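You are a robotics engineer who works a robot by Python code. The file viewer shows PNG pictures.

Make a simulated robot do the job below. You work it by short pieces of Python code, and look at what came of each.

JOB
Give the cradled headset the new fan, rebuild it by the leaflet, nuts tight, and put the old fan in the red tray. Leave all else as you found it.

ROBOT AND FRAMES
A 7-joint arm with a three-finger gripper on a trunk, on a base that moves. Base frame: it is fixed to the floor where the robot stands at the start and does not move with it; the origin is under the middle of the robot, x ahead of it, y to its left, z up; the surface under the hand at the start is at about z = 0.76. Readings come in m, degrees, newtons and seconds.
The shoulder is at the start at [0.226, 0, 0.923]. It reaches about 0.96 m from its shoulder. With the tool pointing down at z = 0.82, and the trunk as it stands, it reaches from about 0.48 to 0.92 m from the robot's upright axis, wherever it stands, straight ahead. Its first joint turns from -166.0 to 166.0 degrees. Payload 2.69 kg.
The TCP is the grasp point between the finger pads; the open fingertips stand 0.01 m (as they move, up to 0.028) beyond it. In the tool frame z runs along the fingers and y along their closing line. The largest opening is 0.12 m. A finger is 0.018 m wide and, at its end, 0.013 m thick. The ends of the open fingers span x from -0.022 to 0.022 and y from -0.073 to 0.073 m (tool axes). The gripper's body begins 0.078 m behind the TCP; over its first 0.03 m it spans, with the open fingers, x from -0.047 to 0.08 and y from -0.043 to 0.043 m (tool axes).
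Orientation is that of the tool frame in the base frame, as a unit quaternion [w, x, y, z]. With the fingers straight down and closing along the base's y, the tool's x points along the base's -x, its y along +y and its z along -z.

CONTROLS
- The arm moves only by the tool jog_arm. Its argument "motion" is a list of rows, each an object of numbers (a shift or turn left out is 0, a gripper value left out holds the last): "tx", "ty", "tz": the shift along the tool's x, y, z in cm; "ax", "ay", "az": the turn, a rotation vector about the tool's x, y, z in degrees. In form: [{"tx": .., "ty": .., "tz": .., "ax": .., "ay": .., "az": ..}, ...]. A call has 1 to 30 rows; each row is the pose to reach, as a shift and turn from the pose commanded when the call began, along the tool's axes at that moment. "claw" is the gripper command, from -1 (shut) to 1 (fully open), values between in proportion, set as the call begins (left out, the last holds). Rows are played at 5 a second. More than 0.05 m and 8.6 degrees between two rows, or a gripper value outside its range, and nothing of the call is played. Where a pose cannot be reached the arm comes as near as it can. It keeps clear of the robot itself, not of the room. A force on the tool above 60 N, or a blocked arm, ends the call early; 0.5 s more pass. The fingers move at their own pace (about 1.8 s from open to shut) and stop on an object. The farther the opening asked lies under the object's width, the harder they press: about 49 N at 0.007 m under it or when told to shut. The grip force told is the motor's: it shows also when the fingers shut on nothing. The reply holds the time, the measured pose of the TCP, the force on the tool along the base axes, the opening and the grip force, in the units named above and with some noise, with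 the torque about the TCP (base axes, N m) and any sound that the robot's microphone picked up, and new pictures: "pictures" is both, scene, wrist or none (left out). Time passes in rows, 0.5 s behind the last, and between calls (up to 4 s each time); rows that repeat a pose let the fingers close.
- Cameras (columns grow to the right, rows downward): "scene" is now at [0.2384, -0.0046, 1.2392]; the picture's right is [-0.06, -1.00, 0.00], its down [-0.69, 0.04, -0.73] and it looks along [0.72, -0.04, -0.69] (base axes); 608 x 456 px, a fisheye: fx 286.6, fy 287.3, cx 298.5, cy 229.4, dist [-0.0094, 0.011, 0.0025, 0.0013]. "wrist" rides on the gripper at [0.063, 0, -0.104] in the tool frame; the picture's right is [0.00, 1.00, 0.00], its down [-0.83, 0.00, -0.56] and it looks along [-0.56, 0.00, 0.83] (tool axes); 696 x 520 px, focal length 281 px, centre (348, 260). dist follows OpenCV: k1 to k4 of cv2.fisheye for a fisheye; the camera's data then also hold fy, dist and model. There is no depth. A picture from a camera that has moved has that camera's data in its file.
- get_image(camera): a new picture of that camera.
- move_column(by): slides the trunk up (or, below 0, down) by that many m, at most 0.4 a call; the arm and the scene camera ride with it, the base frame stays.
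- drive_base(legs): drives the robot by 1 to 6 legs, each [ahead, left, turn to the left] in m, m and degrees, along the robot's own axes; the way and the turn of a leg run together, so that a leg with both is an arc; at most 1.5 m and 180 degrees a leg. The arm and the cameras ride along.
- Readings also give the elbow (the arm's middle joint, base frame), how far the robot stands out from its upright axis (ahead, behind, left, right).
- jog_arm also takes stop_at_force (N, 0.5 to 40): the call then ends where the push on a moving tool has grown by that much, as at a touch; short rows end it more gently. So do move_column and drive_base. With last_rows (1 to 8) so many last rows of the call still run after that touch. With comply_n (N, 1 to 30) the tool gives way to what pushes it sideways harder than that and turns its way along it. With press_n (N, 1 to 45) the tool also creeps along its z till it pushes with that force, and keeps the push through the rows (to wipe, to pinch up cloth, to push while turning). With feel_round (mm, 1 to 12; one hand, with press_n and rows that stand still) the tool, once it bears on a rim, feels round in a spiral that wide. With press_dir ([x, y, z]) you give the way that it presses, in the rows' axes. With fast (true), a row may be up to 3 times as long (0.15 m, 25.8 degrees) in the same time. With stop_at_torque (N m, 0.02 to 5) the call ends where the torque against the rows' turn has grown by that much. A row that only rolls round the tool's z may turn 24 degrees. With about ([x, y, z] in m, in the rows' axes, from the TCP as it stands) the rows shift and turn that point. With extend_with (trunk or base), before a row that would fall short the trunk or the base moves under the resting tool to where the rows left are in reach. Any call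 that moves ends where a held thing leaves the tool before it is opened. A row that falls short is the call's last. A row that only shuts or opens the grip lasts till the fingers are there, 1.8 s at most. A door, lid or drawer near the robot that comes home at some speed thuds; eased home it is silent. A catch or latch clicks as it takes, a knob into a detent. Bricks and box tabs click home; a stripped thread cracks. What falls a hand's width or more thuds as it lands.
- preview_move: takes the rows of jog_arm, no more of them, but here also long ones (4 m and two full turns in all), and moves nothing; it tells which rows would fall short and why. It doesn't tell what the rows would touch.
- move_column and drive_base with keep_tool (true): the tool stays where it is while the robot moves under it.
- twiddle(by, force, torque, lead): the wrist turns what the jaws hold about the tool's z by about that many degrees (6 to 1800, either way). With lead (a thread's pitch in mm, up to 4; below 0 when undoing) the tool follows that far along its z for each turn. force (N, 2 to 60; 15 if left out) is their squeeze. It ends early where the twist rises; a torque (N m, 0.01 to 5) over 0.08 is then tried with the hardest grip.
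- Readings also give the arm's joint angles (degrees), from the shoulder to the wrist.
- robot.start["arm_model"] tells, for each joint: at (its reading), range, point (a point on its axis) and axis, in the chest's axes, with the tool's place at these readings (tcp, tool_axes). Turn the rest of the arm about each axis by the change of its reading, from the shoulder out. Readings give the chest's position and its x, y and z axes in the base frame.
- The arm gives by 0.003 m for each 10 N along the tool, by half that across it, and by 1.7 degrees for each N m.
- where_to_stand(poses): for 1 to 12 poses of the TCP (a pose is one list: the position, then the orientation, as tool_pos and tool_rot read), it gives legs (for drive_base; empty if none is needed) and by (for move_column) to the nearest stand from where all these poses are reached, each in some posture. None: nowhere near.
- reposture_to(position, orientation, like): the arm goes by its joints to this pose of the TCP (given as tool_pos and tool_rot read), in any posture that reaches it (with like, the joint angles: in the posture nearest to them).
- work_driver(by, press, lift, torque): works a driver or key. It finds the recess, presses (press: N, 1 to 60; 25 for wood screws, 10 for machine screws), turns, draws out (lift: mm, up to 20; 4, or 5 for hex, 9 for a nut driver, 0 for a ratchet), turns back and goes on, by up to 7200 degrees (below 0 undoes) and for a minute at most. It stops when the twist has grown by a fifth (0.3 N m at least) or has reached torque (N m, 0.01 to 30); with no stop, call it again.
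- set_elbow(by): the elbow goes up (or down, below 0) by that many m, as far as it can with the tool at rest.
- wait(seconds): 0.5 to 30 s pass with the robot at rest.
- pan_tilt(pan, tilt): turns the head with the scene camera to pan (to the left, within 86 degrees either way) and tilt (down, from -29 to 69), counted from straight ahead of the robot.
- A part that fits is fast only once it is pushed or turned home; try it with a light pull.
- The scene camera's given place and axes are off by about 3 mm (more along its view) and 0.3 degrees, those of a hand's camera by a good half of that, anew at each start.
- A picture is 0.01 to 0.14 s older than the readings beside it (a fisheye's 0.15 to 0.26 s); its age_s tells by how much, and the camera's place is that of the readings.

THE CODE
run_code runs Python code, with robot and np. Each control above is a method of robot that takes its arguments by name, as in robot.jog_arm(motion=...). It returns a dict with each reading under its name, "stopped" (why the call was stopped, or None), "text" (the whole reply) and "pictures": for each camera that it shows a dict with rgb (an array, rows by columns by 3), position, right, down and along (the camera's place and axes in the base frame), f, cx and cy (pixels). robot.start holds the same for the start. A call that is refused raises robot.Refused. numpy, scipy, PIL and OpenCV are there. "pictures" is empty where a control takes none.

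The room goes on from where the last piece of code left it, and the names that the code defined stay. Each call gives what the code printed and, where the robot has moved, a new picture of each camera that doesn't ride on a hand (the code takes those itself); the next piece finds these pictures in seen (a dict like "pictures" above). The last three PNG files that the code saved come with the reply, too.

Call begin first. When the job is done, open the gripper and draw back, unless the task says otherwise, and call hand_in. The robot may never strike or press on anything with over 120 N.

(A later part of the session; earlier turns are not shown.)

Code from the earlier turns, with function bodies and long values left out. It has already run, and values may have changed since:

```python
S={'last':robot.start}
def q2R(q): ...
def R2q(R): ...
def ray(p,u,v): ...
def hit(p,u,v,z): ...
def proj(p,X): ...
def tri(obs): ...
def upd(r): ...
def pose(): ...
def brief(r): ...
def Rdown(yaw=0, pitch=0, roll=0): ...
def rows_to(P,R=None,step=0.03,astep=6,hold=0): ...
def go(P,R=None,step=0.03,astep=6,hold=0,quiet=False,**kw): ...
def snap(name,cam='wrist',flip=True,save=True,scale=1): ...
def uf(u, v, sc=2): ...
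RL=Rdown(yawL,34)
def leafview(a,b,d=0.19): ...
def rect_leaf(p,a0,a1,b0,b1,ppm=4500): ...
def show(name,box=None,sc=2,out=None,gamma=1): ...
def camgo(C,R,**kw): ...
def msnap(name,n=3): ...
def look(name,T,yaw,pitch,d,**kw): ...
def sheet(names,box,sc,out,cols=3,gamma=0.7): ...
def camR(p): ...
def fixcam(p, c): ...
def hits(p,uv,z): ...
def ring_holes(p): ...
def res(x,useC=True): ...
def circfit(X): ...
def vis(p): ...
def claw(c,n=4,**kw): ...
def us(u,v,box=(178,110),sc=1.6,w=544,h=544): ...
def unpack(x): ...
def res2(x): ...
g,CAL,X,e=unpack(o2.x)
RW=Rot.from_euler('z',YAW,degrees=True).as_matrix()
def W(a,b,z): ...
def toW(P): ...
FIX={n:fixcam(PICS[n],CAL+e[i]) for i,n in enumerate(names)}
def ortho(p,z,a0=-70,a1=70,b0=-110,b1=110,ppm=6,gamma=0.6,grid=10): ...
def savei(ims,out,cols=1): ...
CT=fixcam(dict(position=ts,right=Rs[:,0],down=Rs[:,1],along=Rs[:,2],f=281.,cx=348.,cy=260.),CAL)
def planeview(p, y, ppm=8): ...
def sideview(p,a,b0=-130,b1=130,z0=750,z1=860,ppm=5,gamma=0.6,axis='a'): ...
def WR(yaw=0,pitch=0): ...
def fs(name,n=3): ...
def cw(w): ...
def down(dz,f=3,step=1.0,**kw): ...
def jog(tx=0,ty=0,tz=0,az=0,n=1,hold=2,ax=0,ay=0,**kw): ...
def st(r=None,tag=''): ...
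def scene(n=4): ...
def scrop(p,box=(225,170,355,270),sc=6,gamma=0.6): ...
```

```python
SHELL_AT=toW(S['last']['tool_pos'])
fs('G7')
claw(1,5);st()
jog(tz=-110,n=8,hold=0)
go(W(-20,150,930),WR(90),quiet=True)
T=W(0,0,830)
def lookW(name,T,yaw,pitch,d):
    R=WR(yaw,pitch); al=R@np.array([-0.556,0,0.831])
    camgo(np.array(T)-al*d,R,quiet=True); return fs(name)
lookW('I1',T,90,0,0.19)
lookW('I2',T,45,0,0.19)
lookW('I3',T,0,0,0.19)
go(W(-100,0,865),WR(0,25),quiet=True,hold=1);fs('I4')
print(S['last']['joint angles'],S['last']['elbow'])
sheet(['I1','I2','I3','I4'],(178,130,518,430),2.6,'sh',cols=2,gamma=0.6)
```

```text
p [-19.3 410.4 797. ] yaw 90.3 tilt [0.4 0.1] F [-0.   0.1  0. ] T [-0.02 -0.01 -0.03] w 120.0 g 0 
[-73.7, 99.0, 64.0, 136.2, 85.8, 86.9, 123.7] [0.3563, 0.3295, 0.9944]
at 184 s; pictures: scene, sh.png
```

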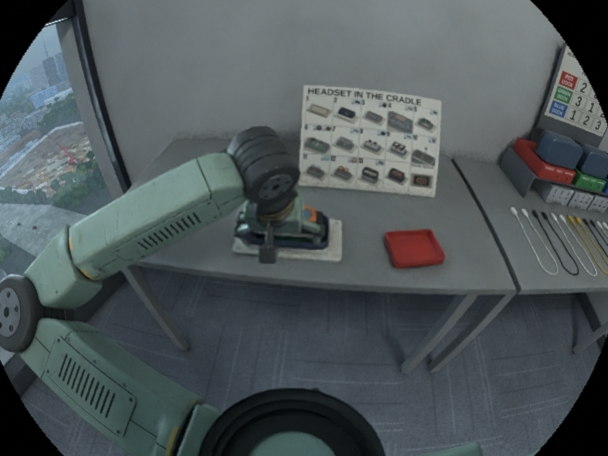

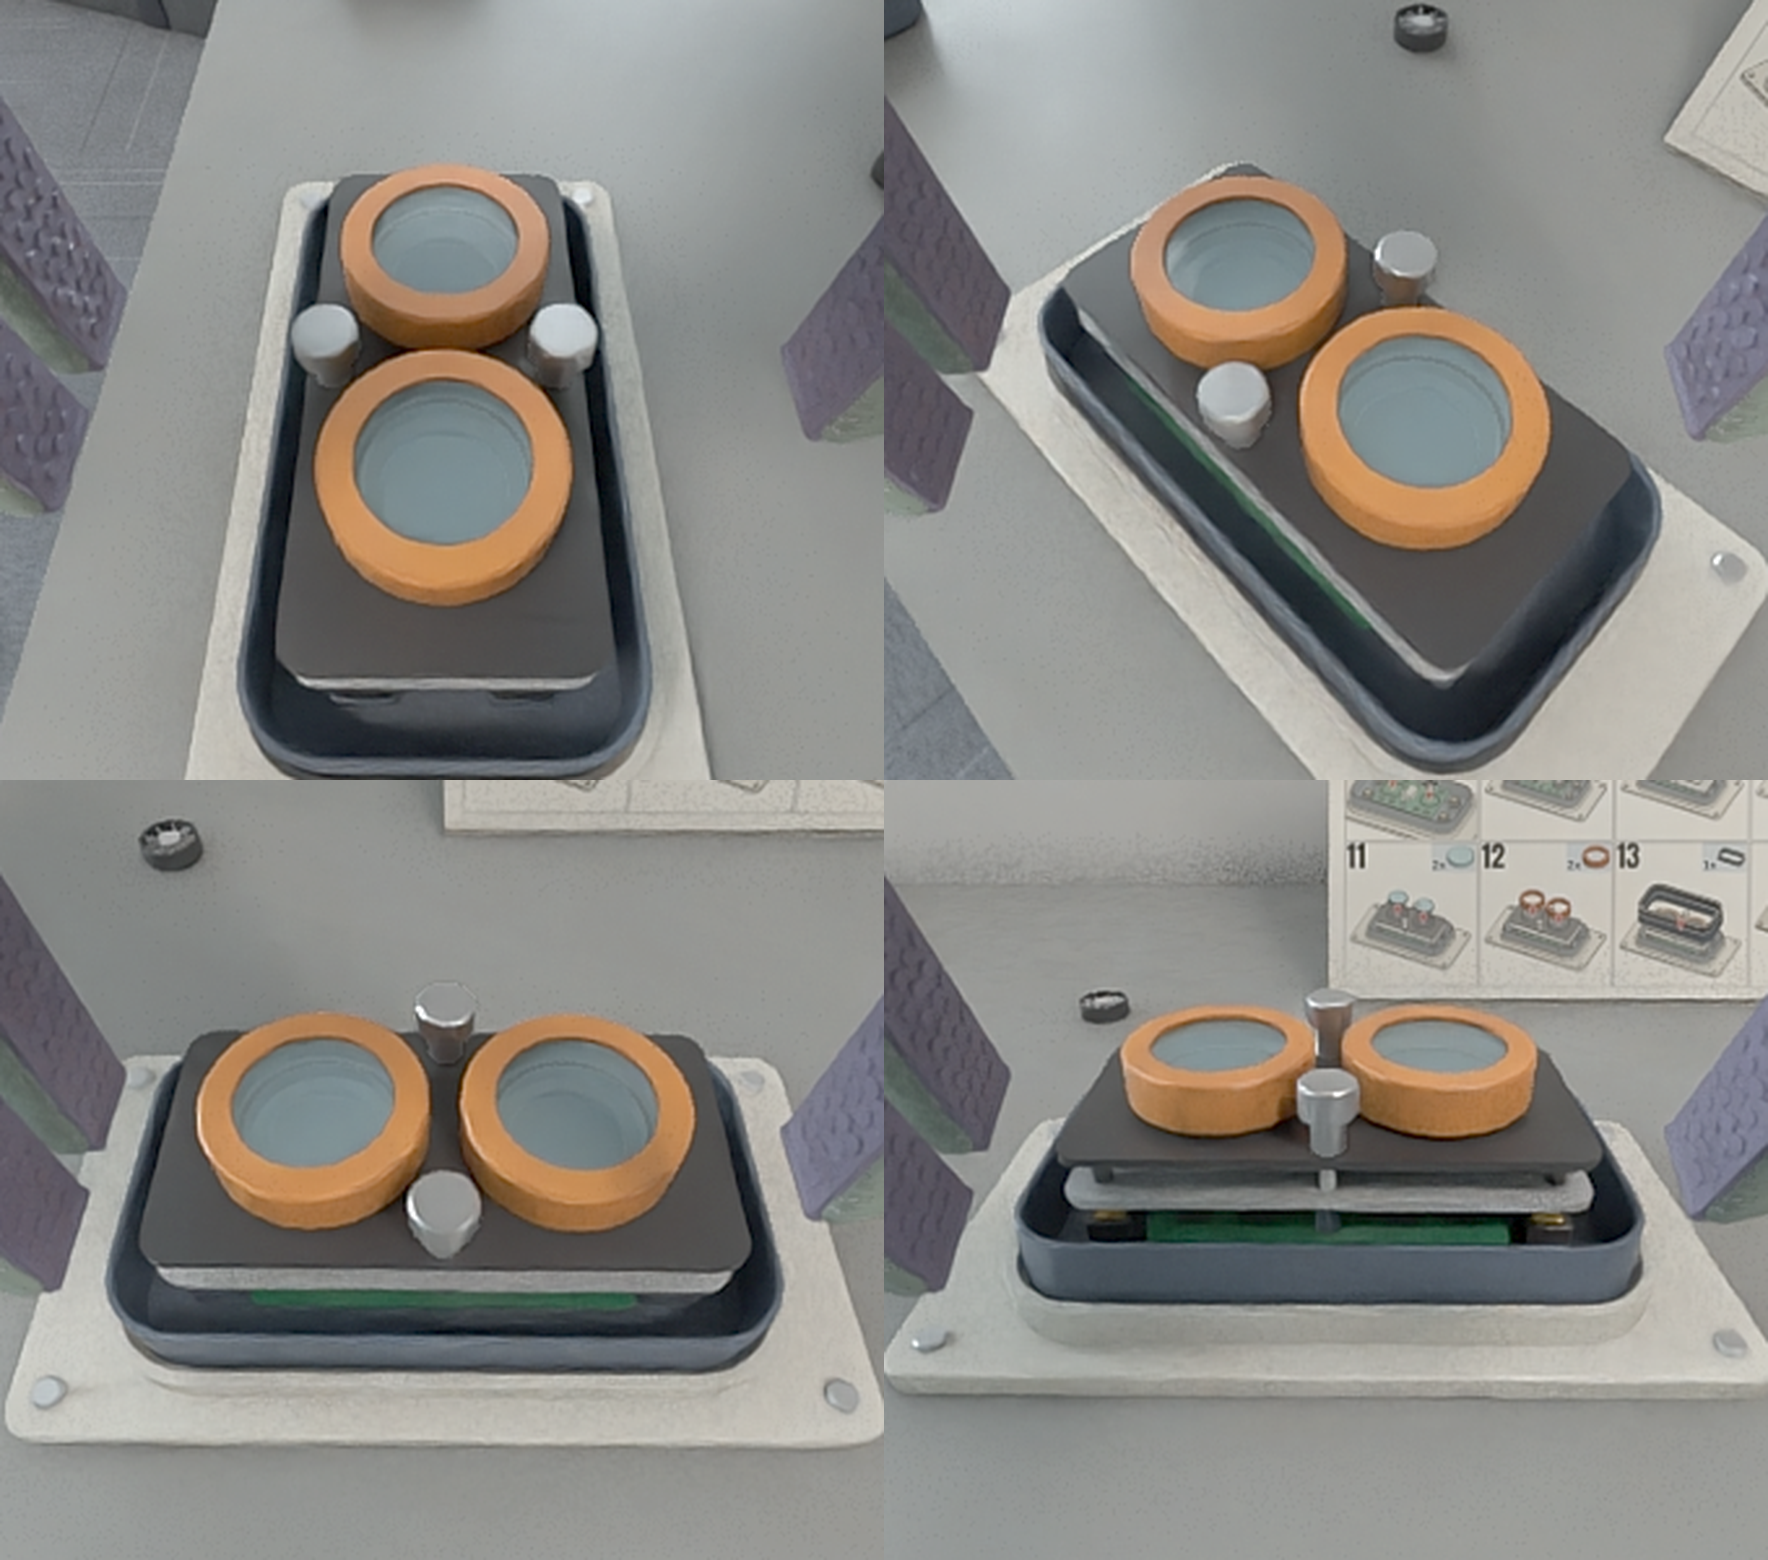

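```python
savei([sideview(FIX['I4'],-29.5,-40,40,800,860,12),sideview(FIX['I4'],-38,-90,90,780,840,8)],'o')
savei([ortho(FIX[n],820,-60,60,-100,100,ppm=4.4) for n in ('I1','I2','I3','I4')],'o2',2)
def rings(n,z=838.5):
    out=[]
    for h in ring_holes(FIX[n]):
        c,r=circfit(toW(hits(FIX[n],h,z/1000))[:,:2]);out.append(np.r_[c,r].round(2))
    return sorted(out,key=lambda c:-c[1])
for n in ('H1','H2','H4','H6','G1','G2','G5','I1','I2','I3','I4'): print(n,rings(n))
```

```text
H1 [array([ 0.  , 32.64, 20.17]), array([  0.01, -32.64,  20.18])]
H2 [array([ 0.01, 32.71, 20.12]), array([  0.02, -32.74,  20.12])]
H4 [array([ 0.  , 32.76, 20.05]), array([ -0.  , -32.76,  20.12])]
H6 [array([-0.01, 32.71, 20.14]), array([ -0.  , -32.7 ,  20.11])]
G1 [array([ 0.53, 30.76, 19.79]), array([  0.37, -33.62,  19.86])]
G2 [array([-0.31, 32.2 , 19.8 ]), array([ -0.55, -32.29,  19.84])]
G5 [array([ -0.3 , -32.5 ,  20.01])]
I1 [array([-0.56, 32.82, 19.98]), array([ -0.98, -32.39,  20.1 ])]
I2 [array([ 0.12, 33.01, 20.02]), array([ -0.24, -32.27,  20.09])]
I3 [array([-1.54, 33.19, 19.93]), array([ -1.57, -31.9 ,  20.06])]
I4 [array([-2.5 , 33.69, 19.35]), array([ -2.93, -31.66,  19.36])]
at 184 s; pictures: o.png, o2.png
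```

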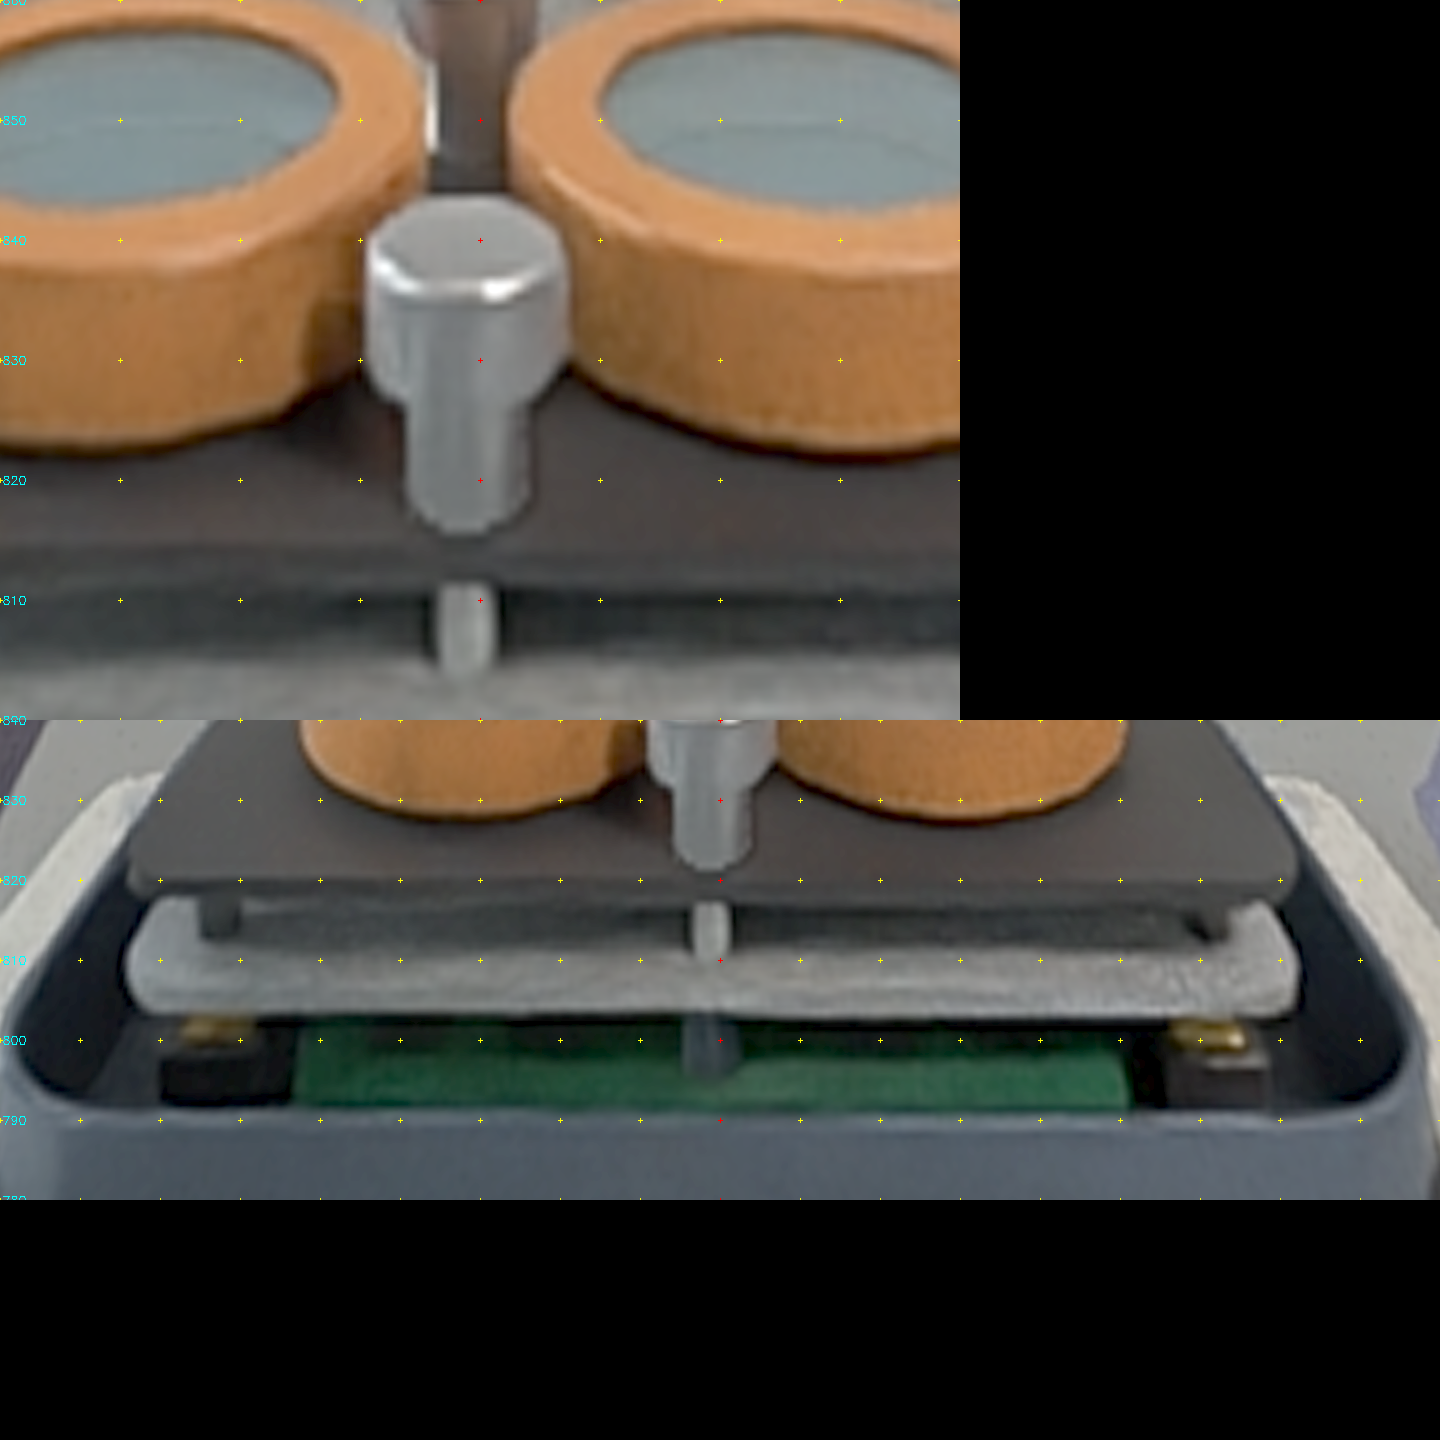

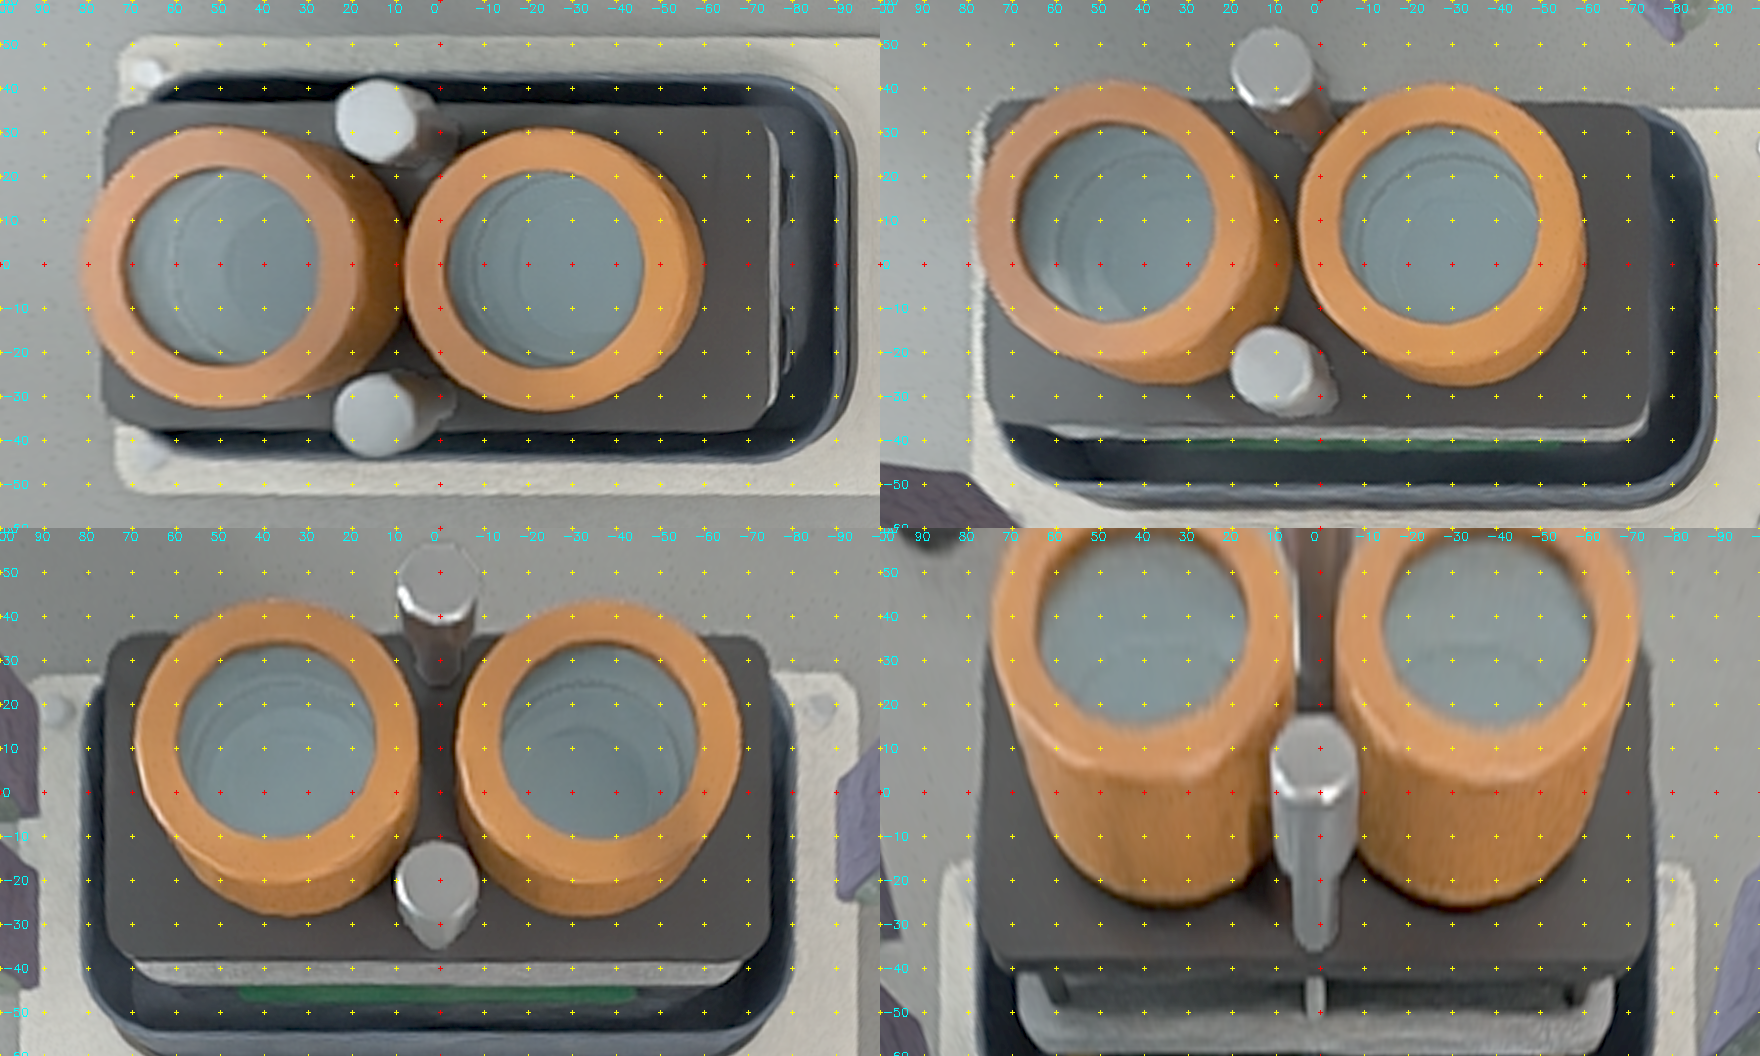

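```python
def toolcam(p):
    q=dict(p);R=p['tR']
    q['position']=p['tp']+R@CT['position']
    for k in ('right','down','along'): q[k]=R@CT[k]
    return q
TC={}
def fs(name,n=3):
    p=msnap(name,n);FIX[name]=fixcam(p,CAL);TC[name]=toolcam(p);return TC[name]
def ringrel(n,z=838.0):
    p=TC[n];out=[]
    for h in ring_holes(p):
        c,r=circfit(toW(hits(p,h,z/1000))[:,:2]);out.append(np.r_[c-toW(p['tp'])[:2],r].round(2))
    return sorted(out,key=lambda c:np.hypot(c[0],c[1]))
def jw(da=0,db=0,dz=0,dyaw=0,n=None,hold=2,**kw):
    # shift in work axes (mm), turn about the vertical (deg, + = counter-clockwise from above)
    _,R=pose();d=R.T@RW@np.array([da,db,dz],float)
    if n is None: n=max(1,int(np.ceil(max(np.linalg.norm(d)/10,abs(dyaw)/6))))
    return jog(d[0],d[1],d[2],-dyaw,n=n,hold=hold,**kw)
go(W(-60,20,930),WR(30,10),quiet=True)
go(W(-0.5,32.7,900),WR(78),quiet=True,claw=cw(68))
go(W(-0.5,32.7,872),WR(78),quiet=True,hold=2);st()
fs('R1');print(ringrel('R1'))
show('R1',(198,130,498,420),3,gamma=0.6)
```

```text
p [ -2.3  34.3 874.3] yaw 77.9 tilt [0. 0.] F [-0.4 -0.2 -0.5] T [ 0.01 -0.02 -0.02] w 68.3 g 0 
[array([ 1.62, -0.19, 20.23])]
at 189 s; pictures: scene, R1.png
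```

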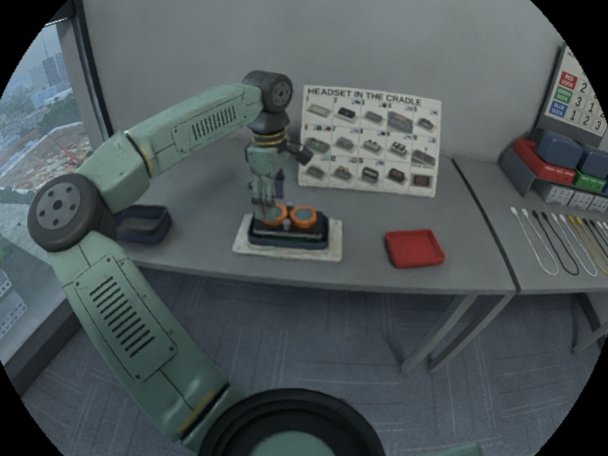

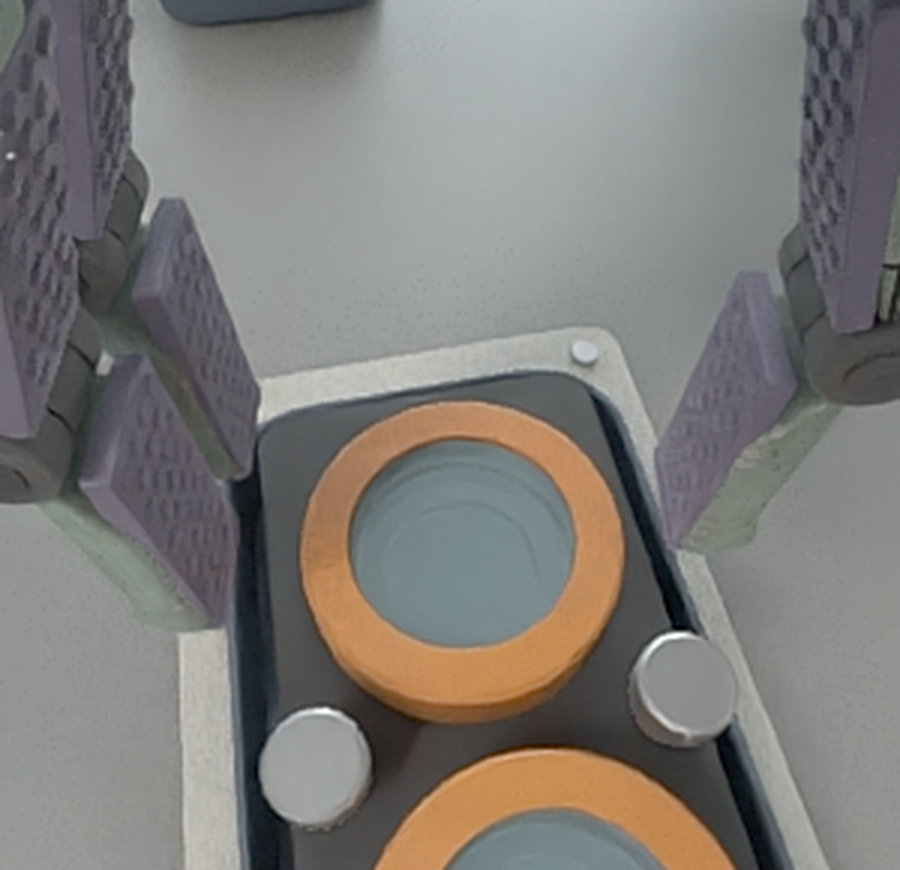

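```python
jw(1.4,-0.2,0)
jw(0,0,-20,n=8,stop_at_force=4);st()
fs('R2');print(ringrel('R2'))
claw(cw(54),6);st()
fs('R3');print(ringrel('R3'))
RING_GRIP=toW(S['last']['tool_pos'])
for i in range(3):
    r=jog(tz=-1.0,n=1,hold=4);st(r)
    if r['mean force'][2]<-2.5: break
fs('R4');print(ringrel('R4'))
sheet(['R2','R3','R4'],(198,130,498,420),2,'sh',gamma=0.6)
```

```text
p [  0.5  32.2 853.6] yaw 77.9 tilt [0. 0.] F [ 0.2 -0.1 -0.2] T [-0.01  0.02  0.  ] w 68.3 g 0 
[array([-0.12, -0.14, 20.04])]
 p [  0.6  32.3 853.9] yaw 77.9 tilt [0. 0.] F [ 0.1 -0.1  1.3] T [-0.01 -0.    0.  ] w 57.0 g 18 
[array([-0.33, -0.12, 20.04])]
 p [  0.6  32.3 853.9] yaw 77.9 tilt [0. 0.] F [ 0.  -0.1  0.2] T [ 0.02 -0.04 -0.02] w 57.0 g 18 
 p [  0.5  34.  855.9] yaw 77.9 tilt [0. 0.] F [-0.4 -0.2 -0.4] T [0.01 0.01 0.02] w 57.0 g 19 heard: pop
 p [  0.2  31.8 855. ] yaw 77.9 tilt [0.  0.2] F [0.2 0.6 0. ] T [ 0.01  0.02 -0.04] w 57.0 g 19 
[array([-0.2 ,  0.49, 20.23])]
at 199 s; pictures: scene, sh.png
```

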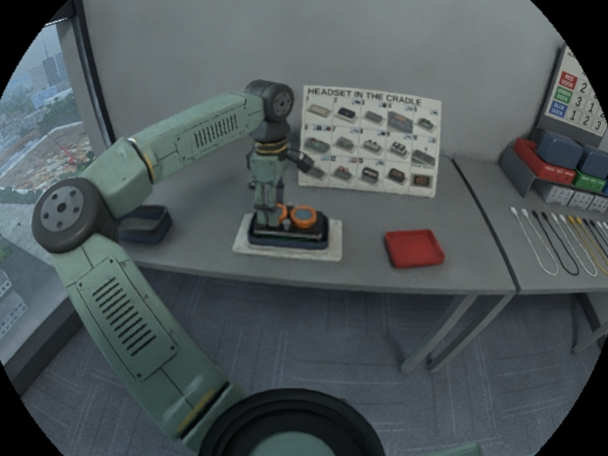

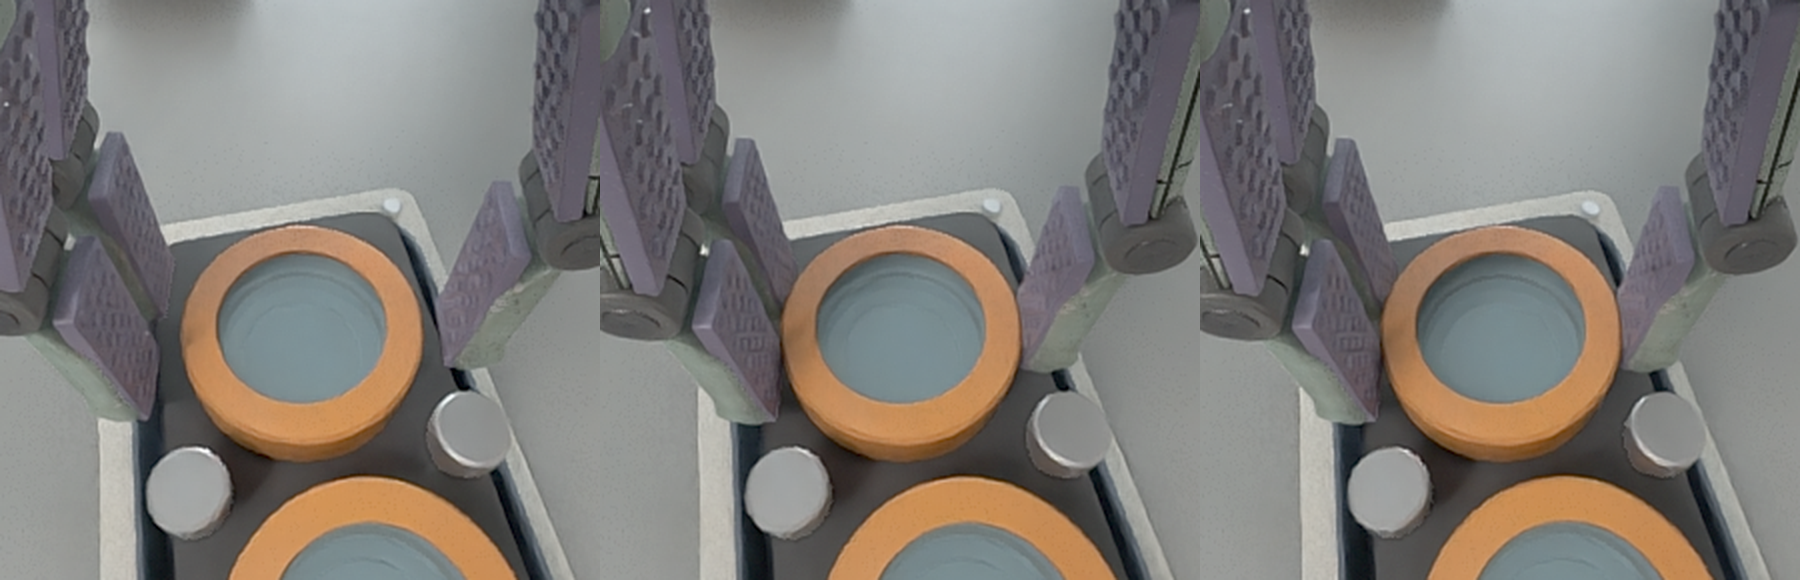

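```python
r=jog(tz=-16,n=12,hold=2,stop_at_force=3);st()
fs('R5')
r=jog(tz=-25,n=5,hold=2);st()
fs('R6')
sheet(['R5','R6'],(198,130,498,460),2.6,'sh',gamma=0.6)
```

```text
p [ -0.5  32.1 872. ] yaw 77.9 tilt [0. 0.] F [ 0.2 -0.  -0.1] T [ 0.01  0.   -0.04] w 57.0 g 18 
 p [ -0.9  30.9 899.2] yaw 77.9 tilt [0. 0.] F [-0.1 -0.1 -0. ] T [-0.04 -0.02  0.01] w 57.0 g 19
at 204 s; pictures: scene, sh.png
```

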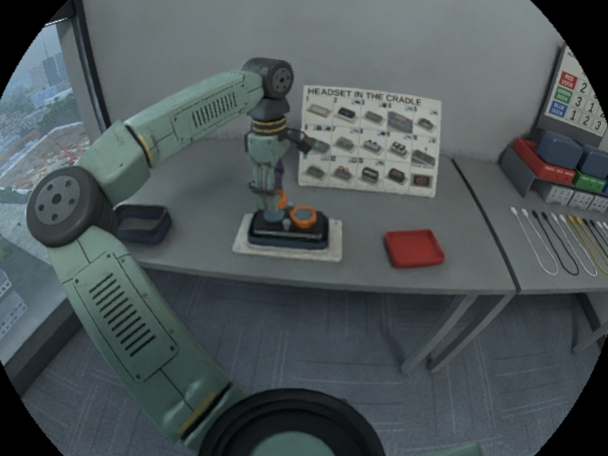

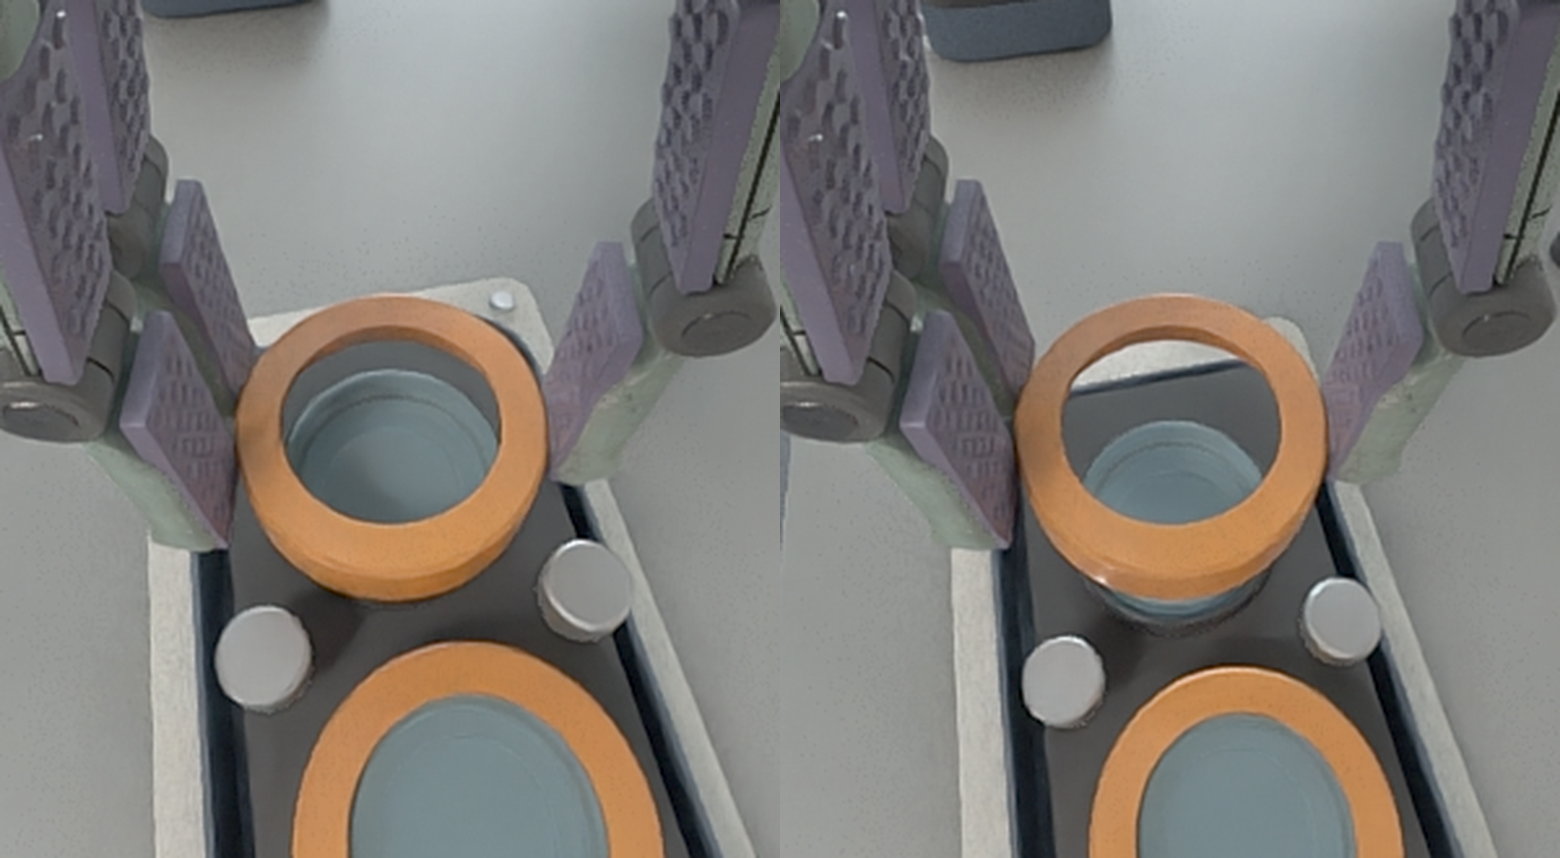

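```python
def setdown(a,b,zexp,yaw,zc=900,f=2.0,wopen=None,tag=''):
    go(W(a,b,zc),WR(yaw),step=0.025,quiet=True)
    go(W(a,b,zexp+8),WR(yaw),step=0.015,quiet=True,hold=2)
    r=down(14,f,0.6);st(tag=tag)
    return r
r=setdown(115,-40,791.5,78)
RL_AT=toW(S['last']['tool_pos'])
if r['stopped']:
    claw(cw(70),5);st();fs('R7');print(ringrel('R7',776.5))
    jog(tz=-100,n=7,hold=0)
    go(W(-0.5,-32.7,900),WR(102),quiet=True,claw=cw(68))
    go(W(-0.5,-32.7,872),WR(102),quiet=True,hold=2);st()
    fs('R8');print(ringrel('R8'))
    sheet(['R7','R8'],(198,100,498,420),2.6,'sh',gamma=0.6)
```

```text
p [115.8 -42.  793.4] yaw 77.9 tilt [0.1 0.1] F [-0.  -0.3  0.7] T [-0.    0.01  0.02] w 57.0 g 18 stopped in row 12: the force on the tool changed by as much as was asked; the commanded pose now lies on the row's line, as far along as the tool got
 p [115.8 -42.  793.4] yaw 77.9 tilt [0.1 0.1] F [-0.1 -0.1 -0. ] T [-0.    0.03  0.  ] w 69.9 g 0 
[array([-0.32, -0.72, 19.43])]
 p [ -0.8 -32.  872.9] yaw 101.6 tilt [0.2 0. ] F [ 0.3 -0.3 -0.6] T [0.01 0.03 0.  ] w 67.9 g 0 
[array([ 0.58, -0.61, 20.13]), array([ 83.3, -25.2,  13.6])]
at 217 s; pictures: scene, sh.png
```

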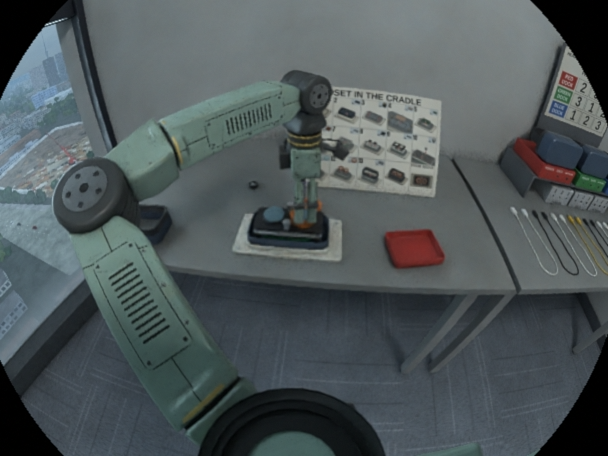

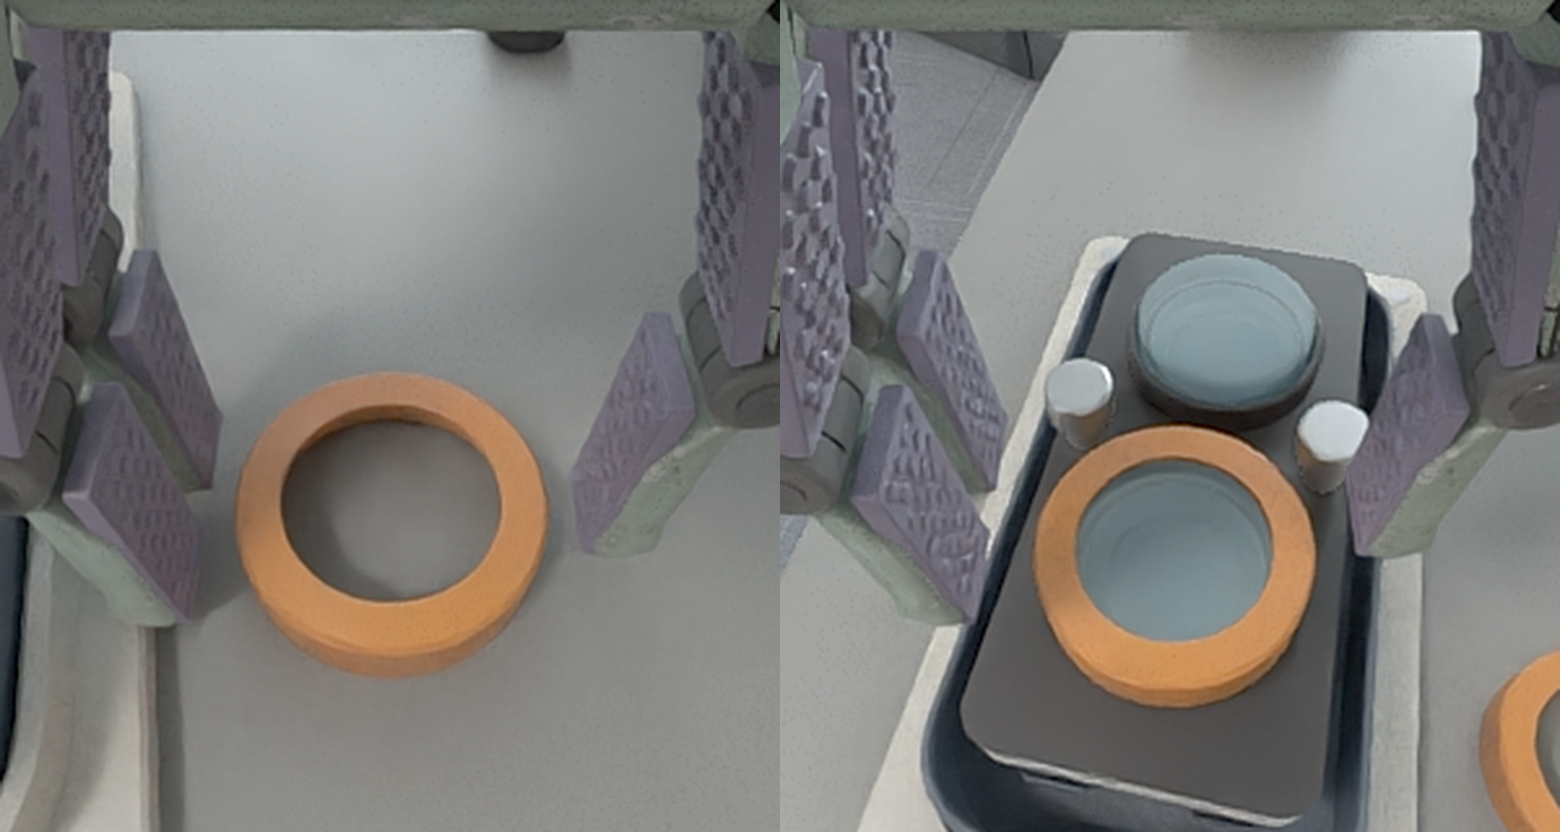

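```python
jw(0.6,-0.5,0)
jw(0,0,-19,n=8,stop_at_force=4);st()
fs('R9');print(ringrel('R9'))
claw(cw(54),6);st()
fs('R10');print(ringrel('R10'))
RING_GRIP2=toW(S['last']['tool_pos'])
ok=False
for i in range(5):
    r=jog(tz=-1.0,n=1,hold=4);st(r)
    if 'pop' in r['text']: ok=True;break
    if r['mean force'][2]<-3.5: break
if ok:
    r=jog(tz=-16,n=12,hold=2,stop_at_force=3);st()
    r=jog(tz=-25,n=5,hold=2);st()
fs('R11')
sheet(['R10','R11'],(198,100,498,420),2.6,'sh',gamma=0.6)
```

```text
p [ -0.6 -34.2 852.7] yaw 101.6 tilt [0.2 0. ] F [ 0.  -0.2 -0.2] T [-0.    0.03 -0.02] w 67.9 g 0 
[array([ 0.05,  1.47, 20.04]), array([ 78.93, -25.76,  12.65])]
 p [ -0.3 -34.1 853. ] yaw 101.6 tilt [0.2 0. ] F [2.  0.5 0.2] T [ 0.02 -0.02 -0.02] w 57.2 g 19 
[array([-0.51,  1.35, 20.03]), array([ 78.45, -25.94,  12.61])]
 p [ -0.6 -34.  853.1] yaw 101.6 tilt [0.2 0. ] F [ 3.   0.5 -1.8] T [ 0.   -0.14  0.01] w 57.2 g 19 
 p [ -0.3 -34.  852.9] yaw 101.6 tilt [-0.1 -0.1] F [ 1.1  0.1 -2.6] T [-0.02 -0.03  0.  ] w 57.2 g 19 
 p [  0.7 -35.  858.1] yaw 101.6 tilt [-0.1  0.1] F [-0.4  0.3 -0.1] T [0.03 0.01 0.  ] w 57.2 g 18 heard: pop
 p [ -0.6 -35.4 871.1] yaw 101.6 tilt [-0.1 -0.1] F [ 0.1 -0.1  0.2] T [-0.   -0.03  0.02] w 57.2 g 19 
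 p [ -1.  -34.9 896.9] yaw 101.6 tilt [-0.1 -0.1] F [-0.4 -0.   0.3] T [0.04 0.02 0.04] w 57.2 g 18
at 231 s; pictures: scene, sh.png
```

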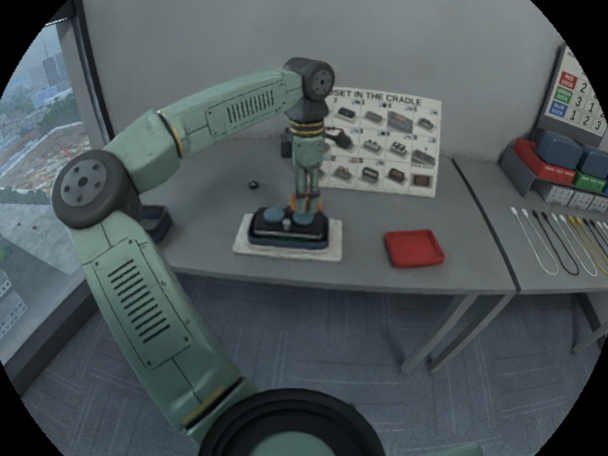

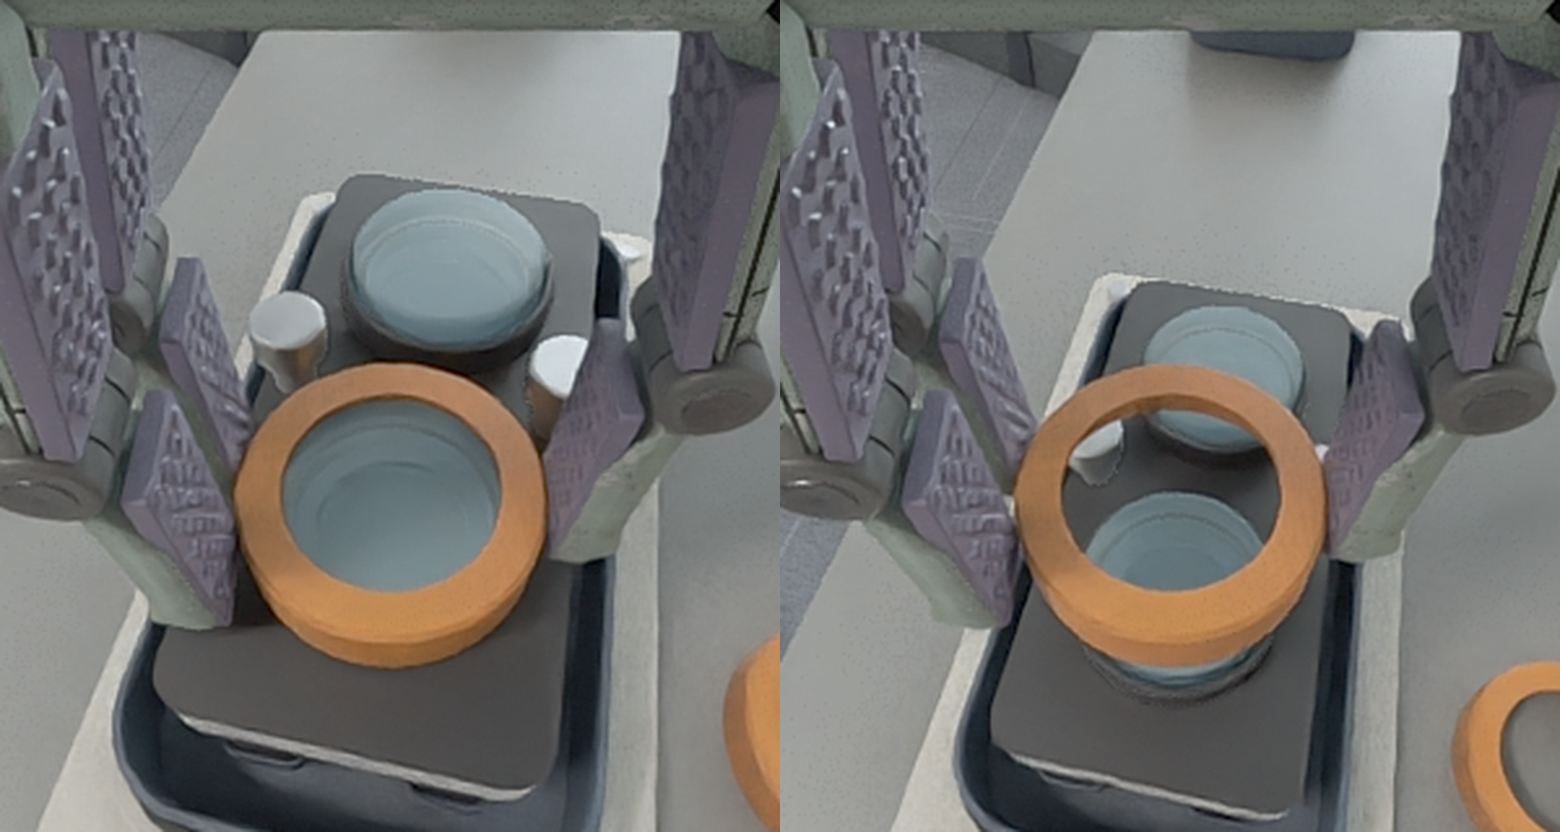

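```python
r=setdown(115,-135,792.5,90)
RR_AT=toW(S['last']['tool_pos'])
if r['stopped']:
    claw(cw(70),5);st();fs('R12');print(ringrel('R12',777.5))
    jog(tz=-110,n=7,hold=0,claw=1)
    lookW('J1',W(0,0,830),90,0,0.175)
    go(W(-40,0,910),WR(45,0),quiet=True)
    lookW('J2',W(0,0,830),0,0,0.175)
    go(W(-85,0,862),WR(0,28),quiet=True,hold=1);fs('J3')
    savei([sideview(TC['J3'],-29.5,-60,60,805,860,10),sideview(TC['J3'],0,-60,60,805,860,10)],'o')
    savei([ortho(TC[n],z,-50,50,-80,80,ppm=5) for z in (835,830) for n in ('J1','J2')],'o2',2)
```

```text
p [ 117.4 -135.5  792.6] yaw 89.7 tilt [ 0.  -0.3] F [-0.1  0.5 -0.2] T [-0.    0.03  0.02] w 57.2 g 18 stopped in row 16: the force on the tool changed by as much as was asked; the commanded pose now lies on the row's line, as far along as the tool got
 p [ 117.4 -135.6  792.6] yaw 89.7 tilt [ 0.  -0.3] F [-0.1 -0.1 -0.1] T [ 0.   -0.03  0.01] w 69.8 g 0 
[array([-0.16,  0.13, 19.21])]
at 251 s; pictures: scene, o.png, o2.png
```

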